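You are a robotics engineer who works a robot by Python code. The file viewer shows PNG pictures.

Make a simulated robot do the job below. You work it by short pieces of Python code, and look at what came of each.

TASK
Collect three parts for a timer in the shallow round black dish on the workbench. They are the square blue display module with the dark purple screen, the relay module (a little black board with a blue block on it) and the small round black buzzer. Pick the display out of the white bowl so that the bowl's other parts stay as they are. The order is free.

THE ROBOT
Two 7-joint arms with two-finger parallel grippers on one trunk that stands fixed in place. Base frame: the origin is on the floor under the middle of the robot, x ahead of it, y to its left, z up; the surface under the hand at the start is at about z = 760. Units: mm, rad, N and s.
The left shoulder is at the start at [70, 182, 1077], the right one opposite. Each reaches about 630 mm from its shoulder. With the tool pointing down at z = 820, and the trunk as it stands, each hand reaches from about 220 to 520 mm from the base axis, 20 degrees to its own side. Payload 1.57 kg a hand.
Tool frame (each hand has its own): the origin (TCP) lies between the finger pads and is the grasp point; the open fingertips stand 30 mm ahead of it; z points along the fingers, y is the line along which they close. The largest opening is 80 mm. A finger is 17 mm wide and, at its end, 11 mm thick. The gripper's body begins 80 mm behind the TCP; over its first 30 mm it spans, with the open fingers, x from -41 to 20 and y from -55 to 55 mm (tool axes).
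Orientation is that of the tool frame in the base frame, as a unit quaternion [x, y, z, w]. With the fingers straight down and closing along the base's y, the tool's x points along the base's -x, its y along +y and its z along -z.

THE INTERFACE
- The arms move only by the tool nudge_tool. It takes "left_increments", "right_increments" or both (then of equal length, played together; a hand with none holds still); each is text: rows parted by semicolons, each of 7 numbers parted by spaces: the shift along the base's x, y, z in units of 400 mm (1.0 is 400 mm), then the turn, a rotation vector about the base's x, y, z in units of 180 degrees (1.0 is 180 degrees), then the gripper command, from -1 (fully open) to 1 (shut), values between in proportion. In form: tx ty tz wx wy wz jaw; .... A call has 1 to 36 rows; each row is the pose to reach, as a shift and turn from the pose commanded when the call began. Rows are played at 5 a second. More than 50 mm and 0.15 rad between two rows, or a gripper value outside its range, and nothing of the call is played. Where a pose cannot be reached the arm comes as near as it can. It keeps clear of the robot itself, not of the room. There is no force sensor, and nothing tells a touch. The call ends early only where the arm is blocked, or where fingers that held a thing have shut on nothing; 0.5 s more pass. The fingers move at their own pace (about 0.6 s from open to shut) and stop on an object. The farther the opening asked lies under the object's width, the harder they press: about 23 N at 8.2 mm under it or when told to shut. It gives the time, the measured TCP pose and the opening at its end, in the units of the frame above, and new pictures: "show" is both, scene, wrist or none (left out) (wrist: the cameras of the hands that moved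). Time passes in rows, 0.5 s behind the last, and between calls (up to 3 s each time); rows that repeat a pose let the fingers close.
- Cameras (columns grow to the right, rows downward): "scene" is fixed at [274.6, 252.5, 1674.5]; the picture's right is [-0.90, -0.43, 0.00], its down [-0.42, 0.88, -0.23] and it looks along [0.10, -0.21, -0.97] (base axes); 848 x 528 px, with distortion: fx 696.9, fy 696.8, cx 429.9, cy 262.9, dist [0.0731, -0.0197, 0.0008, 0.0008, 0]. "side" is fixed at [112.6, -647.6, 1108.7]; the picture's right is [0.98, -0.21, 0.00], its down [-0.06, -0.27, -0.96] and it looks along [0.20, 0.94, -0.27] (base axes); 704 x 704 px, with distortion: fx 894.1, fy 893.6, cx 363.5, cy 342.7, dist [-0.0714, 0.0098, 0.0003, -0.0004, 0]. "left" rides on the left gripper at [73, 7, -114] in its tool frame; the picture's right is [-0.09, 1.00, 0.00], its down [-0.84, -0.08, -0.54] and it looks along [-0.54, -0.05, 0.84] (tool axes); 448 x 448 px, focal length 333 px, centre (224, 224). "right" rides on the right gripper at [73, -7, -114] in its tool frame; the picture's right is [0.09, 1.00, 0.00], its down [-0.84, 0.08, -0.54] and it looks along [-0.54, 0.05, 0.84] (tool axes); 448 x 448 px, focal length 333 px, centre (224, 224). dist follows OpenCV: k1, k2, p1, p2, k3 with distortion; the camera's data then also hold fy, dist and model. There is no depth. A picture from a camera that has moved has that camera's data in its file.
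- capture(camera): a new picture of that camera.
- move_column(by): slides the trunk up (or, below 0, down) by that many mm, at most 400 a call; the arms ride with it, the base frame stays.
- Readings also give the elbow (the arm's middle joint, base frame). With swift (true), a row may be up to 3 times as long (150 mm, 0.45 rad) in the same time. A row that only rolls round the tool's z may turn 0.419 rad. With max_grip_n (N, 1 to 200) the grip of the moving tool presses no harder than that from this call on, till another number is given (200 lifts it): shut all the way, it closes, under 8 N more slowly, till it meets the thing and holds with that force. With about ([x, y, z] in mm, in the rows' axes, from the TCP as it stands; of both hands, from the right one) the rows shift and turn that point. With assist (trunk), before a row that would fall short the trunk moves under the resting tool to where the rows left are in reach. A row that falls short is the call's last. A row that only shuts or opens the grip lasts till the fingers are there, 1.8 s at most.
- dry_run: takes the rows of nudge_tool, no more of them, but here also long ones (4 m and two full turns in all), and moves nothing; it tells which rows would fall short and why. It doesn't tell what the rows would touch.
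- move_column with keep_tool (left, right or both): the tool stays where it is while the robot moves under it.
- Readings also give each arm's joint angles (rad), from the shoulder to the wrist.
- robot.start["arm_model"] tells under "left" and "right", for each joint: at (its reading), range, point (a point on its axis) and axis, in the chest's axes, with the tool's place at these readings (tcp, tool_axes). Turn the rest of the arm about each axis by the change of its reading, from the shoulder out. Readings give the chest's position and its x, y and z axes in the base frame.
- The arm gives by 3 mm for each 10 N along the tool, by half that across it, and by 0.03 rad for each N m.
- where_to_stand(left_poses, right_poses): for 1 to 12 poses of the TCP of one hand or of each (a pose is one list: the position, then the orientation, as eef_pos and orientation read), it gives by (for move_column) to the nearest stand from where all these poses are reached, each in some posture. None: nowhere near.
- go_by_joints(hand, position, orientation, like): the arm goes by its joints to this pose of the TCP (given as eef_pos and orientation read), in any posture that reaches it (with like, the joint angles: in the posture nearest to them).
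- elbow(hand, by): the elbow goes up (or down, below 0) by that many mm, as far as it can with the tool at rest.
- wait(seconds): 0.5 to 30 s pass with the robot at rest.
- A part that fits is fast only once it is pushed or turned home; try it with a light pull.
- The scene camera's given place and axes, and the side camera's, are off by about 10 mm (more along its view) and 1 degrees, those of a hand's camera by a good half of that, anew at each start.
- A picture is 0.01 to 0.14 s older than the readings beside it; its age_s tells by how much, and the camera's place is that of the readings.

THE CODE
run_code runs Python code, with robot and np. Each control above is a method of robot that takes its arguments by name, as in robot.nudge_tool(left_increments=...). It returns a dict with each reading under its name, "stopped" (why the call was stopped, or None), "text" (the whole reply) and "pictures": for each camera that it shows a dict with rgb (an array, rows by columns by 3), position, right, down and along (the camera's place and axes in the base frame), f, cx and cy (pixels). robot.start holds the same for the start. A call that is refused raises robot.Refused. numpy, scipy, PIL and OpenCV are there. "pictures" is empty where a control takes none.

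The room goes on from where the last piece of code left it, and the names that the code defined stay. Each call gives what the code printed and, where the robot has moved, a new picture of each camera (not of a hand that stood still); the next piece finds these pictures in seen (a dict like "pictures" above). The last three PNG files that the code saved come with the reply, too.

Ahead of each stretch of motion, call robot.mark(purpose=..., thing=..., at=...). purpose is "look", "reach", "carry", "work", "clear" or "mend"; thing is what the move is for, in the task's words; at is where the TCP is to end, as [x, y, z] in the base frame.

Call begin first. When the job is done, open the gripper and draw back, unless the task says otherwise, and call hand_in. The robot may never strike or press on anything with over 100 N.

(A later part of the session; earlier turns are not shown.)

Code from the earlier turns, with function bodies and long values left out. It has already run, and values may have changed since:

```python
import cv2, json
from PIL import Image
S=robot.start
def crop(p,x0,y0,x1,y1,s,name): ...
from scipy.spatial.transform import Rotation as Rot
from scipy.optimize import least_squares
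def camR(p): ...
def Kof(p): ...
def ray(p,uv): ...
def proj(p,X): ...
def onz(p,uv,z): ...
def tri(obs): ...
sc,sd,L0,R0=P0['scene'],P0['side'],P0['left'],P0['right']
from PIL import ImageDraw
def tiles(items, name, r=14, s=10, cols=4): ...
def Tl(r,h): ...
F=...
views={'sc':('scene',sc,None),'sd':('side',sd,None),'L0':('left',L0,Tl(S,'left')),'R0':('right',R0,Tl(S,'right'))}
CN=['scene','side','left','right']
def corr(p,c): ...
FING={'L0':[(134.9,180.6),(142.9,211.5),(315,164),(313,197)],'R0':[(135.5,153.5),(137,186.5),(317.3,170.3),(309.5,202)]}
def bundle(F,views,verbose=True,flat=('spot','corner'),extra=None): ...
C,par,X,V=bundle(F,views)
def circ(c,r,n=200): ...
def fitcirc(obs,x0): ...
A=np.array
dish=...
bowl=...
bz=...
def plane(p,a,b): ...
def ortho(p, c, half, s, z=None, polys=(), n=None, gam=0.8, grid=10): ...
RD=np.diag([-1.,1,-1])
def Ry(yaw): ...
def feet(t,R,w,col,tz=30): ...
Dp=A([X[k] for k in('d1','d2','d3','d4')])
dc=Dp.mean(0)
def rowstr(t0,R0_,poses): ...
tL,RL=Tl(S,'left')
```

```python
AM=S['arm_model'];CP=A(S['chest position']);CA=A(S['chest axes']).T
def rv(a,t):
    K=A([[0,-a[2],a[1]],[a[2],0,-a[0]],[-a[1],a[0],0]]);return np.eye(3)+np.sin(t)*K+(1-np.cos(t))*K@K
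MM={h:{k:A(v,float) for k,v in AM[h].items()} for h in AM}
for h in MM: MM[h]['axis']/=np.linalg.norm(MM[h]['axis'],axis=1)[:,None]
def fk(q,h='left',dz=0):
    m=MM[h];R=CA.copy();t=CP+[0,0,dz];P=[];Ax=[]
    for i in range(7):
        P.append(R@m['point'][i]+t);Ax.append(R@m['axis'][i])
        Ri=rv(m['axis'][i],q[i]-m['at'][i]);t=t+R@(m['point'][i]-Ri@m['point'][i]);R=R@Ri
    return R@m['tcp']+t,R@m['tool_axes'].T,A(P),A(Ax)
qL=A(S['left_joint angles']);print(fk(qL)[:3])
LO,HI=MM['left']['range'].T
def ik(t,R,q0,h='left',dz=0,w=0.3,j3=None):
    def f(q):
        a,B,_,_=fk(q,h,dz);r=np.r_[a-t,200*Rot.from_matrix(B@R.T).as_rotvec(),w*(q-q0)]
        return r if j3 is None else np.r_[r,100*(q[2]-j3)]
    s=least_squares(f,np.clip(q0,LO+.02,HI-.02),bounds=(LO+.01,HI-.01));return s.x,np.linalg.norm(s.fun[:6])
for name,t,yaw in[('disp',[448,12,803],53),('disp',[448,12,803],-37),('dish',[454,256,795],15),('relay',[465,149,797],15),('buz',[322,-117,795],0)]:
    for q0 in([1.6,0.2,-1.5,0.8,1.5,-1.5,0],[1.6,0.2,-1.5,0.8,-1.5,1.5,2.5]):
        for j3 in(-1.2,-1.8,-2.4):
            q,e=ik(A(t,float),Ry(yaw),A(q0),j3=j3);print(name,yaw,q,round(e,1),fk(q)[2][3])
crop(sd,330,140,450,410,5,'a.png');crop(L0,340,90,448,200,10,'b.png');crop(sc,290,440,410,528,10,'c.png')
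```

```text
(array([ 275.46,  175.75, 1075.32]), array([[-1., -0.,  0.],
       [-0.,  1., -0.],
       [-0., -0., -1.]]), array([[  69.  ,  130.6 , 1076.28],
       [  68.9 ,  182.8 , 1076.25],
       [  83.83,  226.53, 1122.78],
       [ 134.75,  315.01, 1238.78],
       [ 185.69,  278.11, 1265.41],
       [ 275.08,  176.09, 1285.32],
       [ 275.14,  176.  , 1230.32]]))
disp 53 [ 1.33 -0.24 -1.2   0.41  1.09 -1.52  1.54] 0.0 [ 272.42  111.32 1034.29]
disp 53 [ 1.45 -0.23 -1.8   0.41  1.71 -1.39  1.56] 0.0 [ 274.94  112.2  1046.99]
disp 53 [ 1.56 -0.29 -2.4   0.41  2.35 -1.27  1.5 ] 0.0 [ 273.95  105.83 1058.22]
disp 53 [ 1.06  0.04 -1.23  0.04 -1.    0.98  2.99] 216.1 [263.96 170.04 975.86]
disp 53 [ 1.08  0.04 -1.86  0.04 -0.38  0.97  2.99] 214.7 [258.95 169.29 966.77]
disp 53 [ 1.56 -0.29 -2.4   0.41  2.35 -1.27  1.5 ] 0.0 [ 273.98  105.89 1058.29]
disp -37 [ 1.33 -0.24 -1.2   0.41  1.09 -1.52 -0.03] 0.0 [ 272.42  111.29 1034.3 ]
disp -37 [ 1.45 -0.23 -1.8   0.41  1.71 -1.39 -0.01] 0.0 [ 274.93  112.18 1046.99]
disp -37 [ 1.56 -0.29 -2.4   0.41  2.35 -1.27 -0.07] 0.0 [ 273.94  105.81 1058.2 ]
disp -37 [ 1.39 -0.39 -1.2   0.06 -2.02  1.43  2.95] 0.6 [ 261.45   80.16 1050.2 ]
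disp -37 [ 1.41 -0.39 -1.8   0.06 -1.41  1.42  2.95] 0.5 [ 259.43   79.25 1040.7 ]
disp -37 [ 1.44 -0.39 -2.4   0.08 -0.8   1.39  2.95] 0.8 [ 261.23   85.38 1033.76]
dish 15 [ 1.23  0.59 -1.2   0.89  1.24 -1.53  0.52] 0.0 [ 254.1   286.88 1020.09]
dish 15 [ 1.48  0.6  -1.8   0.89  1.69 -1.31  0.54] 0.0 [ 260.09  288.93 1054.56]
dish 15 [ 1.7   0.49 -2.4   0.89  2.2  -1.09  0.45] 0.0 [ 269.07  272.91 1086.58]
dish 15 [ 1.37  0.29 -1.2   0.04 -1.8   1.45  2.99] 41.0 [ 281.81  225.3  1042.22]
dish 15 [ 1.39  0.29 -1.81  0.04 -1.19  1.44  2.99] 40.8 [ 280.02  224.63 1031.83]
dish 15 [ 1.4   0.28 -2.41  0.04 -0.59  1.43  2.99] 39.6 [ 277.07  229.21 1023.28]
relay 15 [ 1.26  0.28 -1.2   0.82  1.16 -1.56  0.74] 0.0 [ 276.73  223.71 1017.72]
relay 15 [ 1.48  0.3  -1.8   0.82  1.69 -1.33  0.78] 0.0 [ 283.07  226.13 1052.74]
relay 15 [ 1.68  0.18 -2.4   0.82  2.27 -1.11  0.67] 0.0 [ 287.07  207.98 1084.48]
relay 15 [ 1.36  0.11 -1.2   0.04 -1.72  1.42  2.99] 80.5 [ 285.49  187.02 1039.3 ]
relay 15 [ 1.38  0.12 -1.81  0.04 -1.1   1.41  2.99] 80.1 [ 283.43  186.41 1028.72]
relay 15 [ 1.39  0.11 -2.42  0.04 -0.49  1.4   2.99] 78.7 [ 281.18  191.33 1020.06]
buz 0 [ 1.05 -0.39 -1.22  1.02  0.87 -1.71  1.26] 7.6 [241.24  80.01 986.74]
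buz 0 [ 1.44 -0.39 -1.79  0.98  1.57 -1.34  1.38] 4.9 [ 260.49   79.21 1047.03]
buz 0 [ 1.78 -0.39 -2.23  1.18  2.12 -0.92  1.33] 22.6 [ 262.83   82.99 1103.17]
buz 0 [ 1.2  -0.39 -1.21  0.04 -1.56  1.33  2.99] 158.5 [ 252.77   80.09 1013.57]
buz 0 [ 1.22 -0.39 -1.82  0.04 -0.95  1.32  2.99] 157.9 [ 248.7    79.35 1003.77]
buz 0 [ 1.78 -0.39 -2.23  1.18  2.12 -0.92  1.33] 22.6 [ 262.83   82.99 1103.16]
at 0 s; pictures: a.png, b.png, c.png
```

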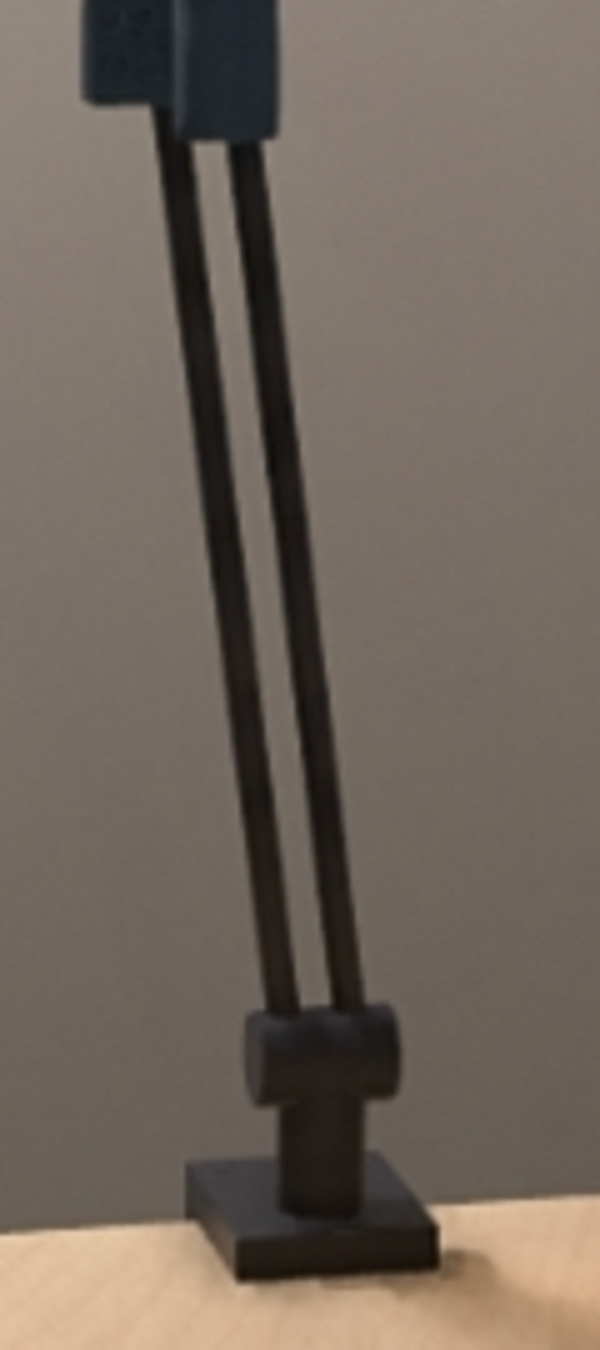

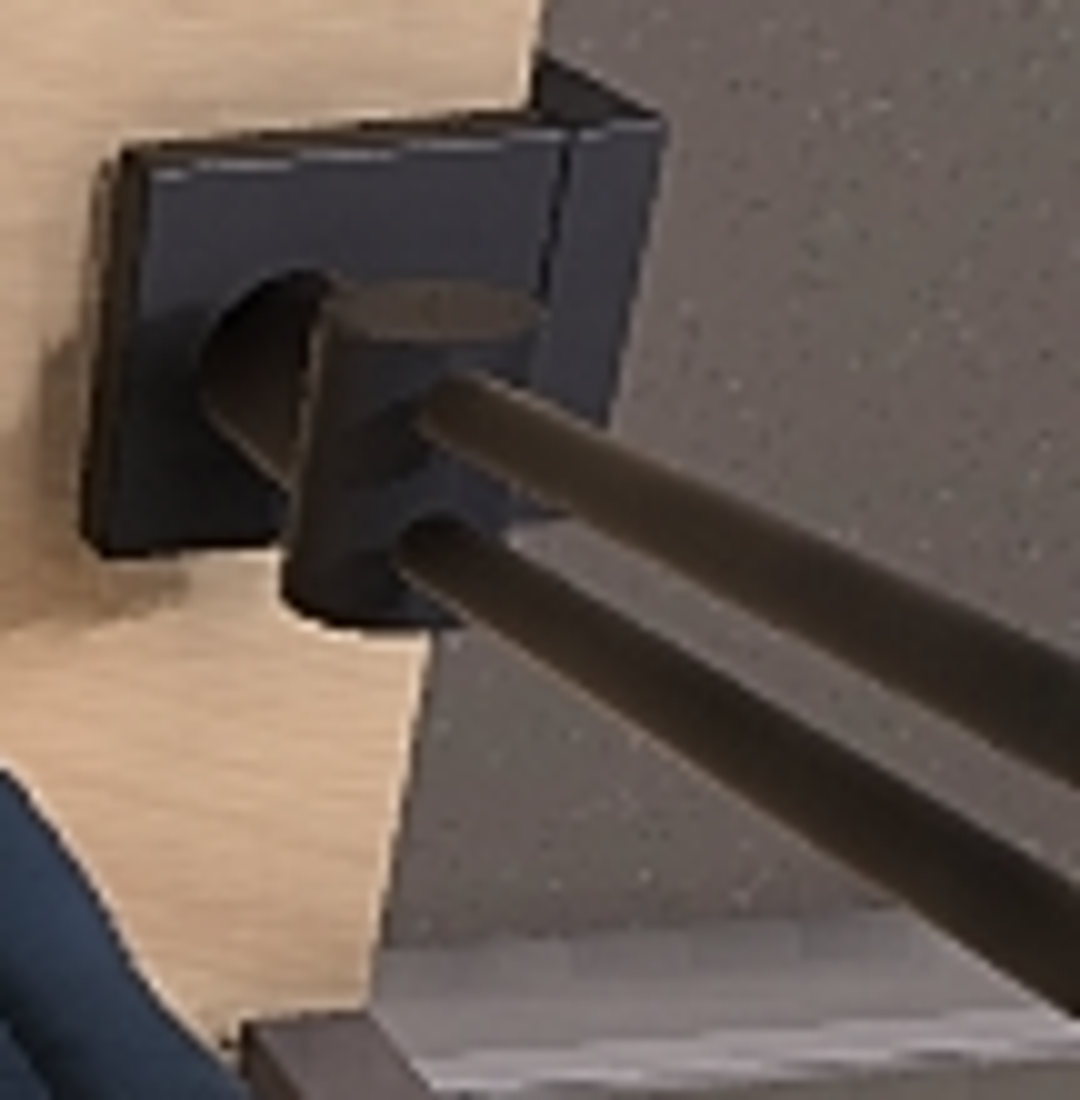

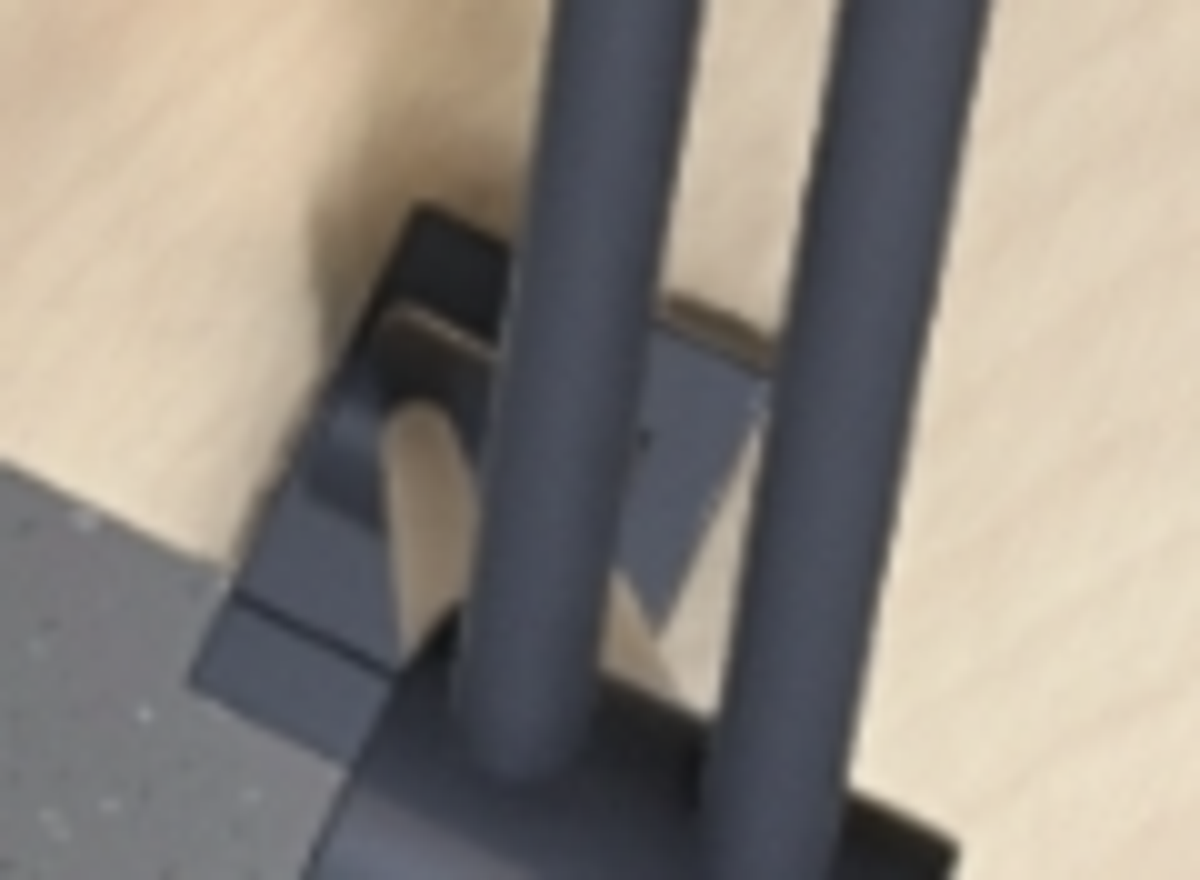

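```python
rods=[]
for (a,b),(c,d) in [(((330+283/5,140+1010/5),(330+172/5,140+110/5)),((340+45.8,90+40.8),(448,90+72.5))),(((330+346/5,140+1010/5),(330+246/5,140+145/5)),((340+43.2,90+55),(448,90+96)))]:
    n1,d1=plane(V['sd'],a,b);n2,d2=plane(V['L0'],c,d)
    q=[np.linalg.solve([n1,n2,[0,0,1]],[d1,d2,z]) for z in(810,1240)];print(q,proj(V['sc'],q));rods.append(q)
    o,v=ray(V['sc'],(351,526));print('elbow',o+v*(d1-n1@o)/(n1@v))
LA=(rods[0][0]+rods[1][0])/2;LB=onz(V['sc'],(351,526),1235);LC=onz(V['sc'],(430,62),1410);print(LA,LB,LC)
def dseg(P,a,b):
    t=np.clip((P-a)@(b-a)/((b-a)@(b-a)),0,1);return np.linalg.norm(P-a-t[:,None]*(b-a),axis=1)
HP=A([[0,45,30],[0,-45,30],[0,50,-30],[0,-50,-30],[0,55,-80],[0,-55,-80],[-10,35,-105],[-10,-35,-105],[0,0,-150],[80,7,-125],[50,7,-135]],float)
HR=A([12,12,15,15,18,18,32,32,42,28,15.])
def body(q,h='left',dz=0):
    t,R,P,_=fk(q,h,dz);s=np.linspace(0,1,6)[:,None]
    pts=np.r_[P[1]+s*(P[3]-P[1]),P[3]+s*(P[5]-P[3]),t+HP@R.T];return pts,np.r_[np.full(6,42),np.linspace(42,37,6),HR],t,R
def clear(q,dz=0):
    pts,r,t,R=body(q,'left',dz)
    lamp=min((dseg(pts,LA,LB)-r-12).min(),(dseg(pts,LB,LC)-r-12).min(),(np.linalg.norm(pts-LB,axis=1)-r-22).min(),(np.linalg.norm(pts-[355,45,1370],axis=1)-r-80).min())
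    e=np.maximum(np.abs(pts[9:]-[0,0,1010+dz])-[95,90,80],0);trunk=(np.linalg.norm(e,axis=1)-45-r[9:]).min()
    return lamp,trunk,(pts[:,2]-r).min()-810,t,R
print(clear(qL)[:3])
def seg(qa,qb,n=21):
    o=[clear(qa+(qb-qa)*s) for s in np.linspace(0,1,n)];T=A([x[3] for x in o])
    return A([x[:3] for x in o]).min(0),dseg(T,T[0],T[-1]).max(),min(T[0,2],T[-1,2])-T[:,2].min(),np.degrees(np.arccos(min(-x[4][2,2] for x in o)))
out=[]
for x in(220,250,280):
  for y in(150,190,230):
    for z in(900,950,1000):
      for j3 in(-0.9,-1.2,-1.5,-1.8):
        q,e=ik(A([x,y,z],float),Ry(-15),A([1.6,0.9,j3,2,1.7,-1.5,0]),j3=j3)
        if e<1: out.append((seg(qL,q),(x,y,z),q))
out.sort(key=lambda o:-min(o[0][0][:2]))
for o in out[:15]:print(o)
```

```text
[array([342.64, 351.93, 810.  ]), array([ 283.23,  324.6 , 1240.  ])] [[343.89 489.82]
 [363.62 546.26]]
elbow [ 301.32  337.01 1115.33]
[array([357.5, 349.4, 810. ]), array([ 299.17,  322.38, 1240.  ])] [[333.63 482.18]
 [340.95 530.11]]
elbow [ 293.09  312.83 1273.31]
[350.07 350.67 810.  ] [ 295.09  318.7  1235.  ] [ 338.3   111.99 1410.  ]
(np.float64(19.2262646603522), np.float64(102.48033137080347), np.float64(223.24336999799607))
((array([12.76, 77.77, 96.25]), np.float64(91.97328442524689), np.float64(0.0), np.float64(16.722434989303423)), (220, 230, 950), array([ 2.29,  1.42, -1.8 ,  2.48,  2.03, -1.78,  0.84]))
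((array([ 12.66,  77.77, 139.11]), np.float64(74.86397407578485), np.float64(0.8220123594821871), np.float64(20.25557956224598)), (220, 230, 1000), array([ 2.23,  1.32, -1.5 ,  2.33,  2.21, -1.94,  0.88]))
((array([12.42, 77.77, 97.11]), np.float64(88.76066865299319), np.float64(0.0), np.float64(13.422844560627537)), (220, 230, 950), array([ 2.01,  1.42, -1.5 ,  2.48,  2.02, -1.82,  0.86]))
((array([ 12.35,  77.77, 137.7 ]), np.float64(77.48732695922531), np.float64(0.9080032638348712), np.float64(23.52446101309241)), (220, 230, 1000), array([ 2.5 ,  1.32, -1.8 ,  2.33,  2.22, -1.89,  0.83]))
((array([12.24, 77.77, 97.92]), np.float64(84.2937753994838), np.float64(0.0), np.float64(10.507822732097416)), (220, 230, 950), array([ 1.73,  1.41, -1.2 ,  2.48,  2.01, -1.86,  0.88]))
((array([12.17, 77.77, 98.  ]), np.float64(79.33492238583379), np.float64(0.0), np.float64(8.156568875347679)), (220, 230, 950), array([ 1.45,  1.38, -0.9 ,  2.48,  2.01, -1.92,  0.91]))
((array([ 12.12,  57.28, 140.7 ]), np.float64(81.73634526937467), np.float64(0.0), np.float64(22.863482879817308)), (220, 190, 1000), array([ 1.97,  1.11, -1.2 ,  2.36,  2.24, -1.92,  1.14]))
((array([ 11.92,  57.28, 141.38]), np.float64(83.88772998859015), np.float64(0.0), np.float64(25.93819295994582)), (220, 190, 1000), array([ 2.23,  1.14, -1.5 ,  2.36,  2.26, -1.82,  1.06]))
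((array([ 11.6 ,  57.28, 142.07]), np.float64(85.13350283515372), np.float64(0.0), np.float64(29.56358559169091)), (220, 190, 1000), array([ 2.5 ,  1.13, -1.8 ,  2.36,  2.28, -1.73,  0.98]))
((array([ 10.8 ,  33.44, 142.99]), np.float64(85.00008270901057), np.float64(0.0), np.float64(28.748695662436667)), (220, 150, 1000), array([ 1.96,  0.9 , -1.2 ,  2.35,  2.24, -1.84,  1.33]))
((array([ 10.78,  33.44, 145.29]), np.float64(82.89807968354819), np.float64(0.0), np.float64(32.157868264316676)), (220, 150, 1000), array([ 2.23,  0.94, -1.5 ,  2.35,  2.28, -1.71,  1.22]))
((array([ 10.06,  33.44, 146.13]), np.float64(80.50467893715957), np.float64(0.0), np.float64(36.27694125535482)), (220, 150, 1000), array([ 2.5 ,  0.92, -1.8 ,  2.35,  2.33, -1.58,  1.1 ]))
((array([ 9.99, 27.52, 98.  ]), np.float64(86.63732910746626), np.float64(0.0), np.float64(30.682669533729186)), (220, 150, 950), array([ 2.29,  0.96, -1.8 ,  2.5 ,  2.11, -1.48,  1.21]))
((array([ 9.51, 27.52, 97.88]), np.float64(89.3443128608293), np.float64(0.0), np.float64(25.92880678305841)), (220, 150, 950), array([ 2.01,  0.97, -1.5 ,  2.5 ,  2.07, -1.63,  1.29]))
((array([ 8.93, 27.52, 97.1 ]), np.float64(92.10011366014209), np.float64(0.0), np.float64(22.17058238845053)), (220, 150, 950), array([ 1.73,  0.93, -1.2 ,  2.5 ,  2.04, -1.78,  1.37]))
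at 0 s; pictures: none, as the robot has not moved
```

```python
from scipy.interpolate import PchipInterpolator, CubicSpline
def path(t0,R0_,j0,way,step=30,rstep=0.11,nmin=3,n=None):
    # smooth path through waypoints [(t,R,jaw)], eased; returns list of poses
    K=[np.r_[t0,0,0,0,j0]]+[np.r_[A(t,float),Rot.from_matrix(R@R0_.T).as_rotvec(),j] for t,R,j in way];K=A(K)
    d=np.maximum(np.maximum(np.linalg.norm(np.diff(K[:,:3],axis=0),axis=1)/step,np.linalg.norm(np.diff(K[:,3:6],axis=0),axis=1)/rstep),0.3)
    s=np.r_[0,np.cumsum(d)];f=PchipInterpolator(s,K)
    N=n or max(nmin,int(np.ceil(s[-1]*1.3)))
    while True:
        u=np.linspace(0,1,N+1);u=0.35*u+0.65*(3*u**2-2*u**3);Q=f(u*s[-1])
        if n or (np.linalg.norm(np.diff(Q[:,:3],axis=0),axis=1).max()<48 and np.linalg.norm(np.diff(Q[:,3:6],axis=0),axis=1).max()<0.14):break
        N+=1
    return [(q[:3],Rot.from_rotvec(q[3:6]).as_matrix()@R0_,float(np.clip(q[6],-1,1))) for q in Q[1:]]
import time
for via in[(230,200,900),(230,230,900),(220,240,950),(230,250,880),(240,200,870),(200,270,920)]:
    t0=time.time()
    ps=path(tL,RL,-1,[(via,Ry(0),-0.5),([330,140,890],Ry(25),0),([440,15,880],Ry(53),0)])
    r=robot.dry_run(left_increments=rowstr(tL,RL,ps));print(via,len(ps),r['text'][:230],round(time.time()-t0,1))
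```

```text
(230, 200, 900) 22 left hand would fall short: row 8, 9, 10, 15, 16, 17, 18, 19, 20, 21, 22 (row 8: joint 4 at its end (1 is at the shoulder); short by 16.0 mm and 0.0 rad; another posture of the arm reaches the last pose; with assist the robot look 0.3
(230, 230, 900) 22 left hand would fall short: row 9, 16, 17, 18, 19, 20, 21, 22 (row 9: joint 4 at its end (1 is at the shoulder); short by 10.0 mm and 0.0 rad; another posture of the arm reaches the last pose; with assist the robot looks for a pla 0.2
(220, 240, 950) 21 left hand would fall short: row 15, 16, 17, 18, 19, 20, 21 (row 15: joint 1, 2 at its end (1 is at the shoulder); short by 23.0 mm and 0.052 rad; another posture of the arm reaches the last pose; with assist the robot looks for a  0.2
(230, 250, 880) 23 left hand would fall short: row 17, 18, 19, 20, 21, 22, 23 (row 17: joint 1, 2 at its end (1 is at the shoulder); short by 27.0 mm and 0.07 rad; another posture of the arm reaches the last pose; with assist the robot looks for a p 0.2
(240, 200, 870) 23 left hand would fall short: row 9, 10, 16, 17, 18, 19, 20, 21, 22, 23 (row 9: joint 4 at its end (1 is at the shoulder); short by 8.0 mm and 0.0 rad; another posture of the arm reaches the last pose; with assist the robot looks fo 0.3
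(200, 270, 920) 24 left hand would fall short: row 9, 10, 11, 18, 19, 20, 21, 22, 23, 24 (row 9: joint 4 at its end (1 is at the shoulder); short by 14.0 mm and 0.0 rad; another posture of the arm reaches the last pose; with assist the robot looks f 0.3
at 0 s; pictures: scene, side
```

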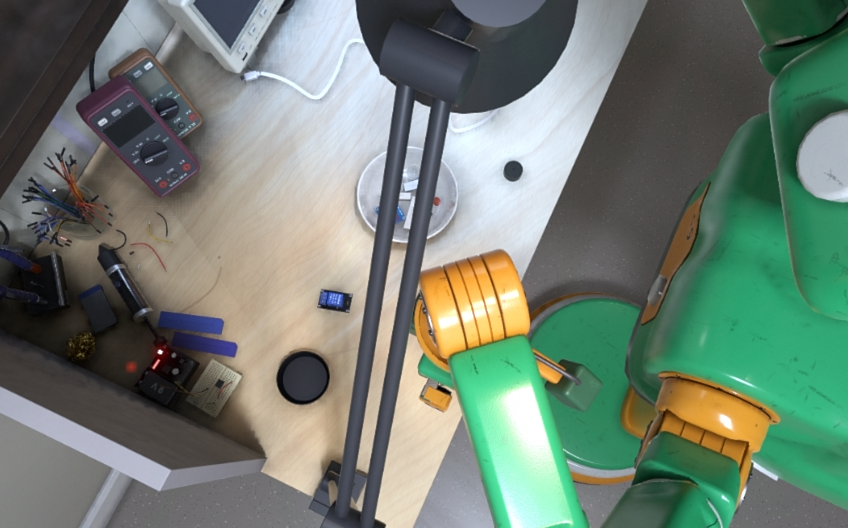

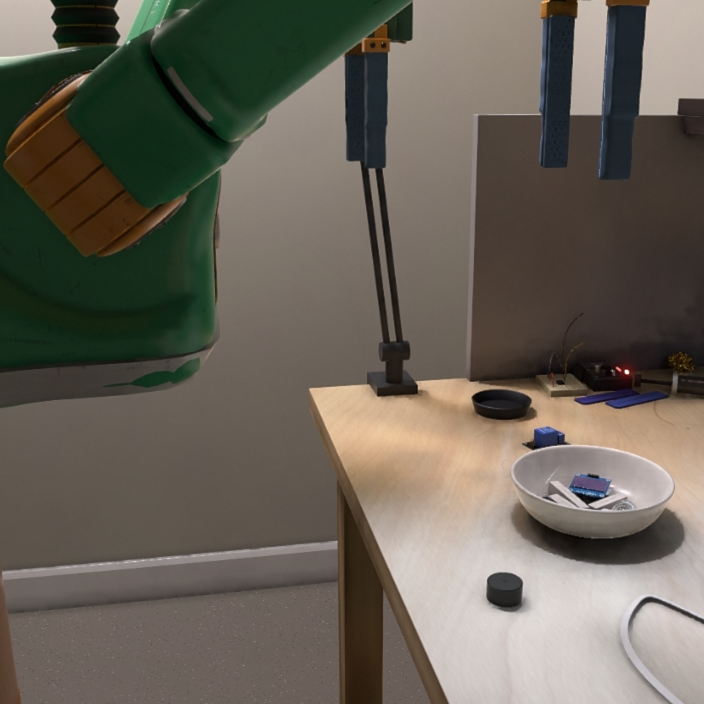

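```python
out=[]
for a in[(240,175,990),(235,175,970),(245,170,960)]:
  qa,e=ik(A(a,float),Ry(0),qL);print(a,qa,e,seg(qL,qa))
  for x in(245,265):
   for y in(150,180):
    for z in(890,930):
      for j3 in(-0.9,-1.3):
        q,e=ik(A([x,y,z],float),Ry(0),A([1.6,0.9,j3,2,1.7,-1.5,0]),j3=j3)
        if e<1: out.append((seg(qa,q),a,(x,y,z),q))
out.sort(key=lambda o:-min(o[0][0][:2]))
for o in out[:16]:print(o[0][0],A(o[0][1:]),*o[1:])
tR,RR=Tl(S,'right')
pl=path(tL,RL,-1,[([238,175,970],Ry(0),-0.3)],n=7);pr=path(tR,RR,-1,[([340,-280,1085],Ry(0),-1)],n=7)
print(robot.dry_run(left_increments=rowstr(tL,RL,pl),right_increments=rowstr(tR,RR,pr))['text'])
```

```text
(240, 175, 990) [-0.32  2.24  0.84  2.31  2.31 -1.43  1.07] 0.0005740282268698367 (array([ 19.23,  42.39, 138.  ]), np.float64(5.6976648170782624), np.float64(0.0), np.float64(0.7475186805443766))
(235, 175, 970) [-0.35  2.21  0.81  2.39  2.25 -1.37  1.12] 0.0006960532821127704 (array([ 19.23,  36.95, 118.  ]), np.float64(9.280972527990546), np.float64(0.0), np.float64(1.3140761785674415))
(245, 170, 960) [-0.41  2.26  0.8   2.37  2.21 -1.31  1.13] 0.0007289907437845341 (array([ 19.23,  38.66, 108.  ]), np.float64(11.390499211701567), np.float64(0.0), np.float64(1.638915462113715))
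[45.61 42.39 37.49] [68.14  0.    8.88] (240, 175, 990) (245, 180, 890) [ 1.1   1.04 -0.9   2.49  1.63 -1.91  1.38]
[44.93 42.39 37.58] [63.46  0.   12.43] (240, 175, 990) (245, 180, 890) [ 1.46  1.12 -1.3   2.49  1.68 -1.71  1.37]
[44.46 42.39 72.78] [59.96  0.57 12.87] (240, 175, 990) (245, 180, 930) [ 1.32  1.02 -0.9   2.44  1.84 -1.96  1.43]
[43.97 42.39 73.54] [56.15  0.   16.42] (240, 175, 990) (245, 180, 930) [ 1.67  1.11 -1.3   2.44  1.88 -1.77  1.37]
[50.18 38.66 35.73] [68.58  0.    8.85] (245, 170, 960) (245, 180, 890) [ 1.1   1.04 -0.9   2.49  1.63 -1.91  1.38]
[49.26 38.66 35.84] [65.26  0.   12.46] (245, 170, 960) (245, 180, 890) [ 1.46  1.12 -1.3   2.49  1.68 -1.71  1.37]
[47.85 38.66 68.57] [59.84  2.82 12.77] (245, 170, 960) (245, 180, 930) [ 1.32  1.02 -0.9   2.44  1.84 -1.96  1.43]
[47.17 38.66 69.32] [57.66  1.02 16.41] (245, 170, 960) (245, 180, 930) [ 1.67  1.11 -1.3   2.44  1.88 -1.77  1.37]
[39.16 38.66 34.76] [73.33  0.3   9.54] (245, 170, 960) (265, 180, 890) [ 1.1   0.99 -0.9   2.39  1.59 -1.94  1.31]
[38.52 38.66 35.06] [68.45  0.   13.51] (245, 170, 960) (265, 180, 890) [ 1.45  1.08 -1.3   2.39  1.65 -1.72  1.3 ]
[37.31 38.66 34.11] [66.07  0.   17.02] (245, 170, 960) (265, 150, 890) [ 1.45  0.92 -1.3   2.37  1.64 -1.74  1.44]
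[52.84 36.95 36.9 ] [61.93  0.    8.9 ] (235, 175, 970) (245, 180, 890) [ 1.1   1.04 -0.9   2.49  1.63 -1.91  1.38]
[52.04 36.95 36.95] [57.21  0.   12.54] (235, 175, 970) (245, 180, 890) [ 1.46  1.12 -1.3   2.49  1.68 -1.71  1.37]
[50.57 36.95 70.6 ] [54.37  1.62 12.76] (235, 175, 970) (245, 180, 930) [ 1.32  1.02 -0.9   2.44  1.84 -1.96  1.43]
[49.98 36.95 71.41] [50.41  0.39 16.32] (235, 175, 970) (245, 180, 930) [ 1.67  1.11 -1.3   2.44  1.88 -1.77  1.37]
[38.8  36.95 35.53] [58.25  0.   17.09] (235, 175, 970) (265, 150, 890) [ 1.45  0.92 -1.3   2.37  1.64 -1.74  1.44]
every row is in reach
at 0 s; pictures: scene, side
```

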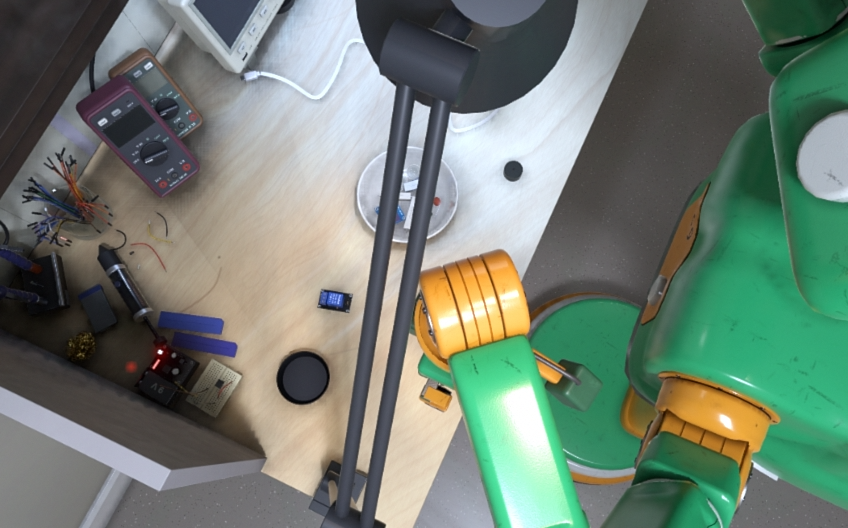

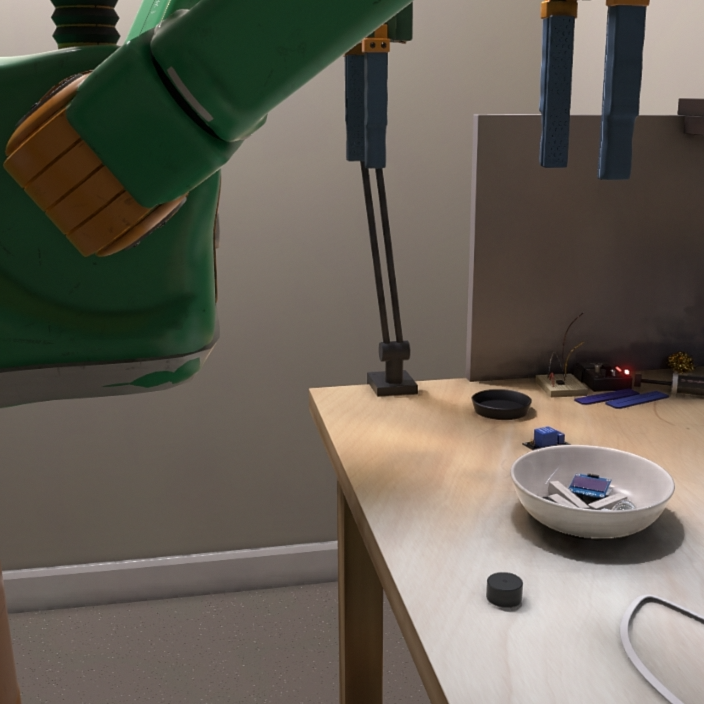

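```python
jw=lambda w:1-w/40.
CMD={'left':(tL,RL,-1.),'right':(tR,RR,-1.)}
def go(way,right=None,hold=0,show='both',kw={},**pk):
    global last
    t0,R_,j0=CMD['left'];ps=path(t0,R_,j0,way,**pk);ps+=[ps[-1]]*hold
    a={'left_increments':rowstr(t0,R_,ps)}
    if right: pr=path(*CMD['right'],right,n=len(ps));a['right_increments']=rowstr(*CMD['right'][:2],pr)
    d=robot.dry_run(**a)
    if 'every row is in reach' not in d['text']: print('NOT MOVED',d['text']);return None
    last=robot.nudge_tool(**a,show=show,**kw);CMD['left']=ps[-1]
    if right: CMD['right']=pr[-1]
    print(len(ps),'rows; stopped',last['stopped'],'pos',last['left_eef_pos'],'cmd',ps[-1][0],'rot err',np.degrees(Rot.from_matrix(Tl(last,'left')[1]@ps[-1][1].T).as_rotvec()),'w',last['left_grip_width'],'q',last['left_joint angles'],'elbow',last['left_elbow'],'chest',last['chest position'])
    if last['stopped']: print(last['text'])
    return last
robot.mark(purpose='reach',thing='display module',at=[240,175,975])
r=go([([240,175,975],Ry(0),jw(60))],right=[([345,-270,1085],Ry(0),-1)],n=7)
views['L1']=('left',r['pictures']['left'],Tl(r,'left'));views['R1']=('right',r['pictures']['right'],Tl(r,'right'))
qa=A(r['left_joint angles'])
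for t in[(250,175,920),(260,165,910),(270,160,905)]:
    for j3 in(-1.0,-1.3):
        q,e=ik(A(t,float),Ry(0),A([1.6,0.9,j3,2,1.7,-1.5,0]),j3=j3);print(t,q,seg(qa,q))
```

```text
7 rows; stopped None pos [239.7, 172.3, 974.6] cmd [240. 175. 975.] rot err [-0.    0.    0.11] w 59.0 q [-0.321, 2.234, 0.801, 2.375, 2.269, -1.368, 1.107] elbow [131.8, 342.8, 1213.9] chest [2.5, -0.5, 1077.3]
(250, 175, 920) [ 1.35  1.01 -1.    2.43  1.79 -1.91  1.42] (array([47.01, 36.93, 62.65]), np.float64(57.64085484792004), np.float64(0.47982437718121673), np.float64(13.361806097754448))
(250, 175, 920) [ 1.61  1.07 -1.3   2.43  1.82 -1.75  1.38] (array([46.54, 36.93, 63.27]), np.float64(54.18218059653931), np.float64(0.0), np.float64(16.34516775551799))
(260, 165, 910) [ 1.29  0.94 -1.    2.39  1.71 -1.92  1.43] (array([41.45, 36.93, 52.94]), np.float64(61.84056110317409), np.float64(0.42131579119154594), np.float64(13.799328812209094))
(260, 165, 910) [ 1.55  1.01 -1.3   2.39  1.75 -1.75  1.4 ] (array([41.18, 36.93, 54.17]), np.float64(56.637783652767844), np.float64(0.0), np.float64(17.024377690451654))
(270, 160, 905) [ 1.26  0.89 -1.    2.34  1.65 -1.94  1.4 ] (array([35.67, 36.93, 47.73]), np.float64(65.12727967038373), np.float64(0.5242749888225262), np.float64(14.166727382943428))
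(270, 160, 905) [ 1.52  0.96 -1.3   2.34  1.71 -1.75  1.38] (array([35.53, 36.93, 49.22]), np.float64(58.86498707789268), np.float64(0.0), np.float64(17.566370725383464))
at 3 s; pictures: scene, right, left, side
```

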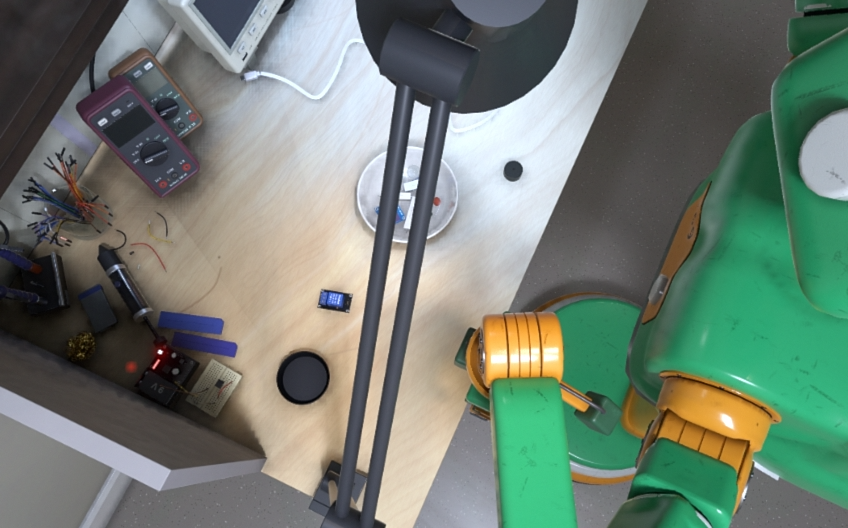

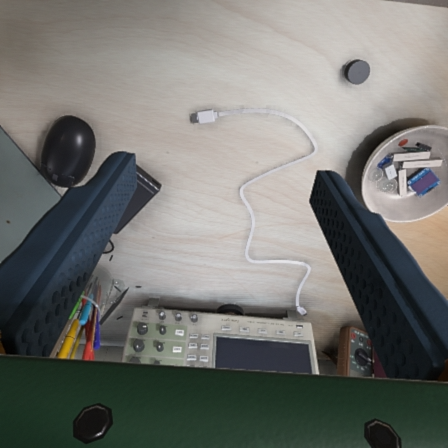

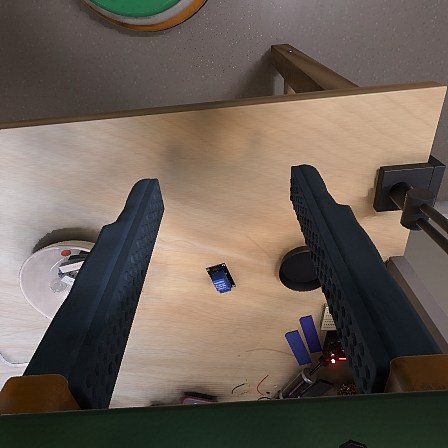

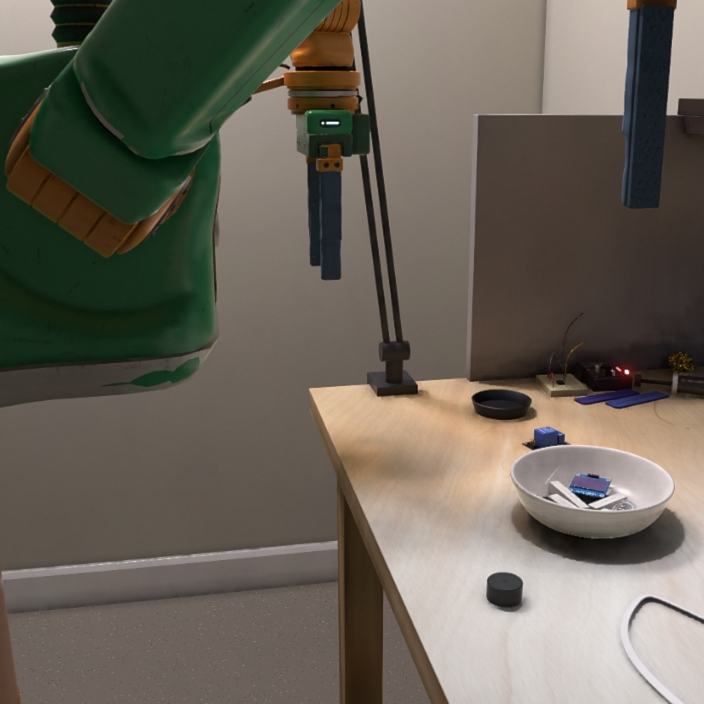

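```python
robot.mark(purpose='reach',thing='display module',at=[260,165,910])
r=robot.go_by_joints(hand='left',position=[260,165,910],orientation=[0,1,0,0],like=[1.55,1.01,-1.3,2.39,1.75,-1.75,1.4]);print(r['text'])
CMD['left']=(A([260.,165,910]),Ry(0),jw(60));last=r
```

```text
time: 5.7
left_eef_pos: [259.5, 166.1, 910.0]
left_orientation: [0.0, 1.0, 0.002, 0.0]
left_grip_width: 59.0
left_joint angles: [1.499, 1.007, -1.251, 2.41, 1.738, -1.775, 1.415]
left_elbow: [206.6, 354.7, 1076.5]
right_eef_pos: [343.5, -269.4, 1084.3]
right_orientation: [0.0, 1.0, 0.0, 0.0]
right_grip_width: 79.7
right_joint angles: [2.475, 0.857, -1.955, 1.34, -1.079, 2.014, -2.66]
right_elbow: [177.3, -335.3, 1199.6]
trunk travel left (down, up): [-714.0, 226.0]
chest position: [1.9, -0.8, 1078.6]
chest axes: [[1.0, 0.0, -0.0021], [0.0, 1.0, 0.0005], [0.0021, -0.0005, 1.0]]
at 6 s; pictures: scene, left, side
```

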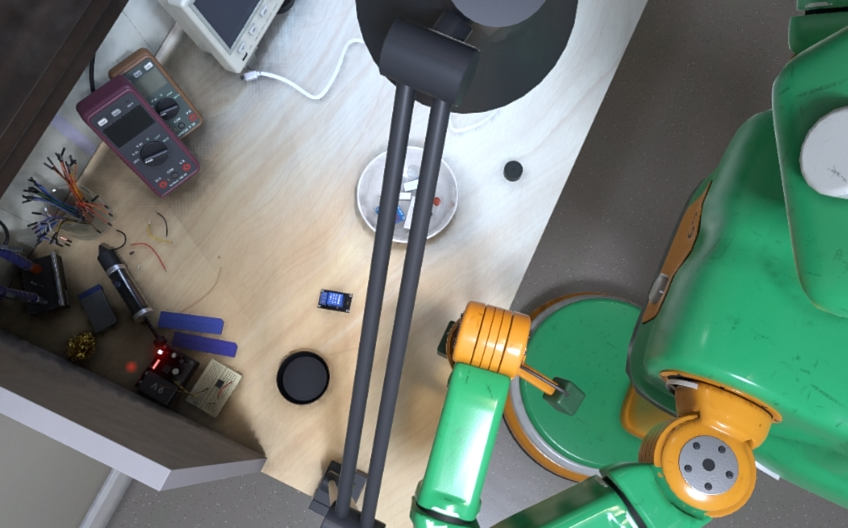

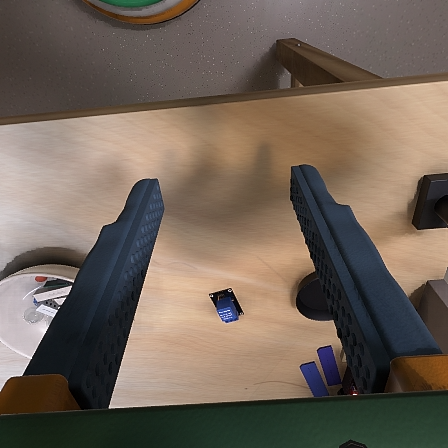

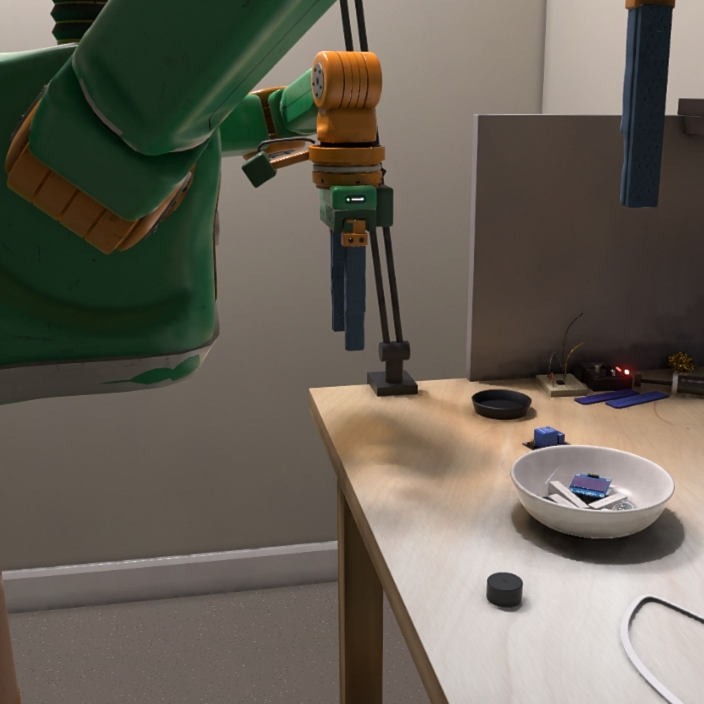

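```python
views['L2']=('left',seen['left'],Tl(r,'left'));SD2=seen['side']
robot.mark(purpose='reach',thing='display module',at=[444,10,858])
r=go([([444,10,858],Ry(53),jw(44))],step=26)
```

```text
13 rows; stopped None pos [443.5, 10.5, 857.1] cmd [444.  10. 858.] rot err [ 0.26 -0.    0.08] w 44.0 q [1.482, -0.082, -1.41, 0.737, 1.384, -1.618, 1.733] elbow [285.4, 141.4, 1066.1] chest [4.0, -1.8, 1079.0]
at 10 s; pictures: scene, left, side
```

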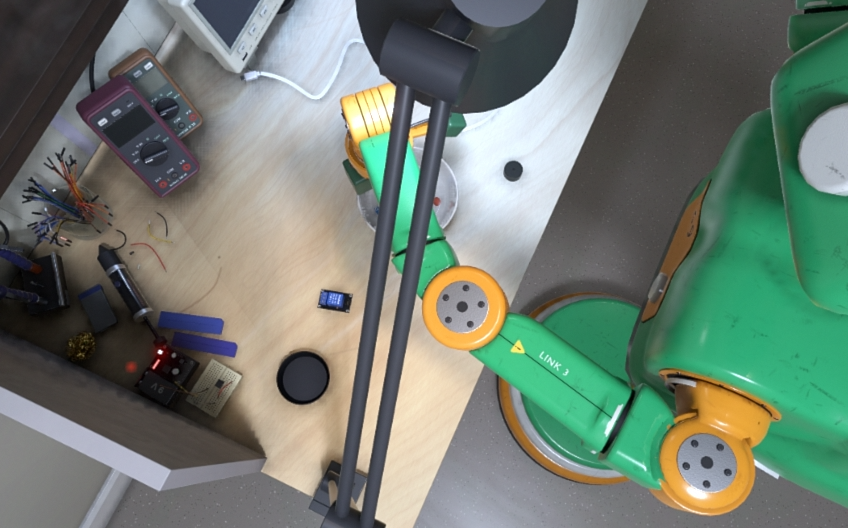

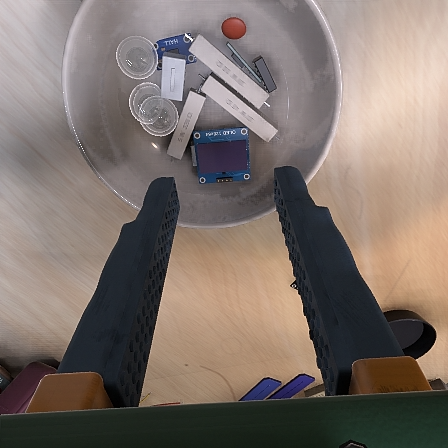

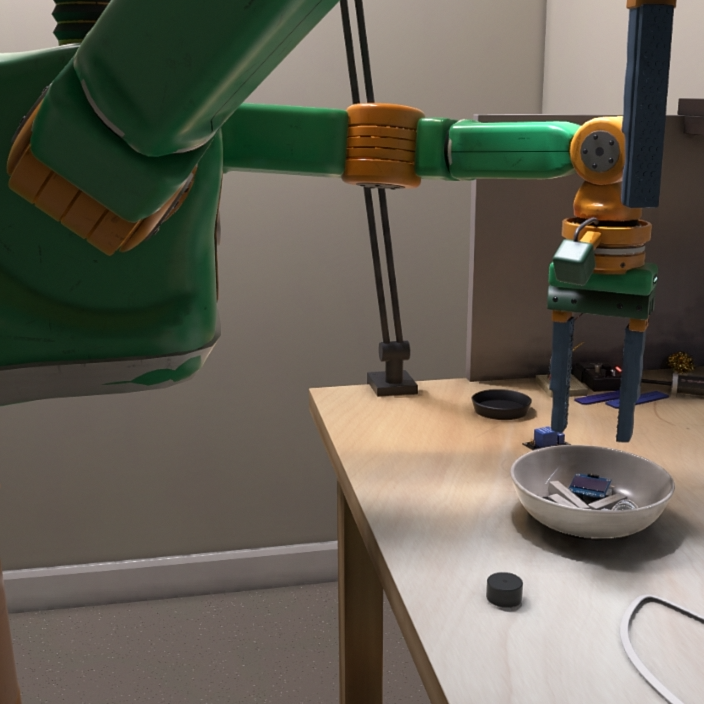

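```python
rr=robot.capture(camera='left');print(rr['text'])
L3=seen['left'];SD3=seen['side'];print(L3['position'],r['pictures']['left']['position'],rr['pictures']['left']['position'])
views['L3']=('left',L3,Tl(r,'left'))
crop(L3,150,80,310,230,8,'a.png');crop(SD3,530,395,660,525,9,'b.png');crop(views['R1'][1],370,130,448,208,12,'c.png')
```

```text
taken
[394.1 -43.6 972.2] [394.1 -43.6 972.2] [394.1 -43.6 972.2]
at 10 s; pictures: a.png, b.png, c.png
```

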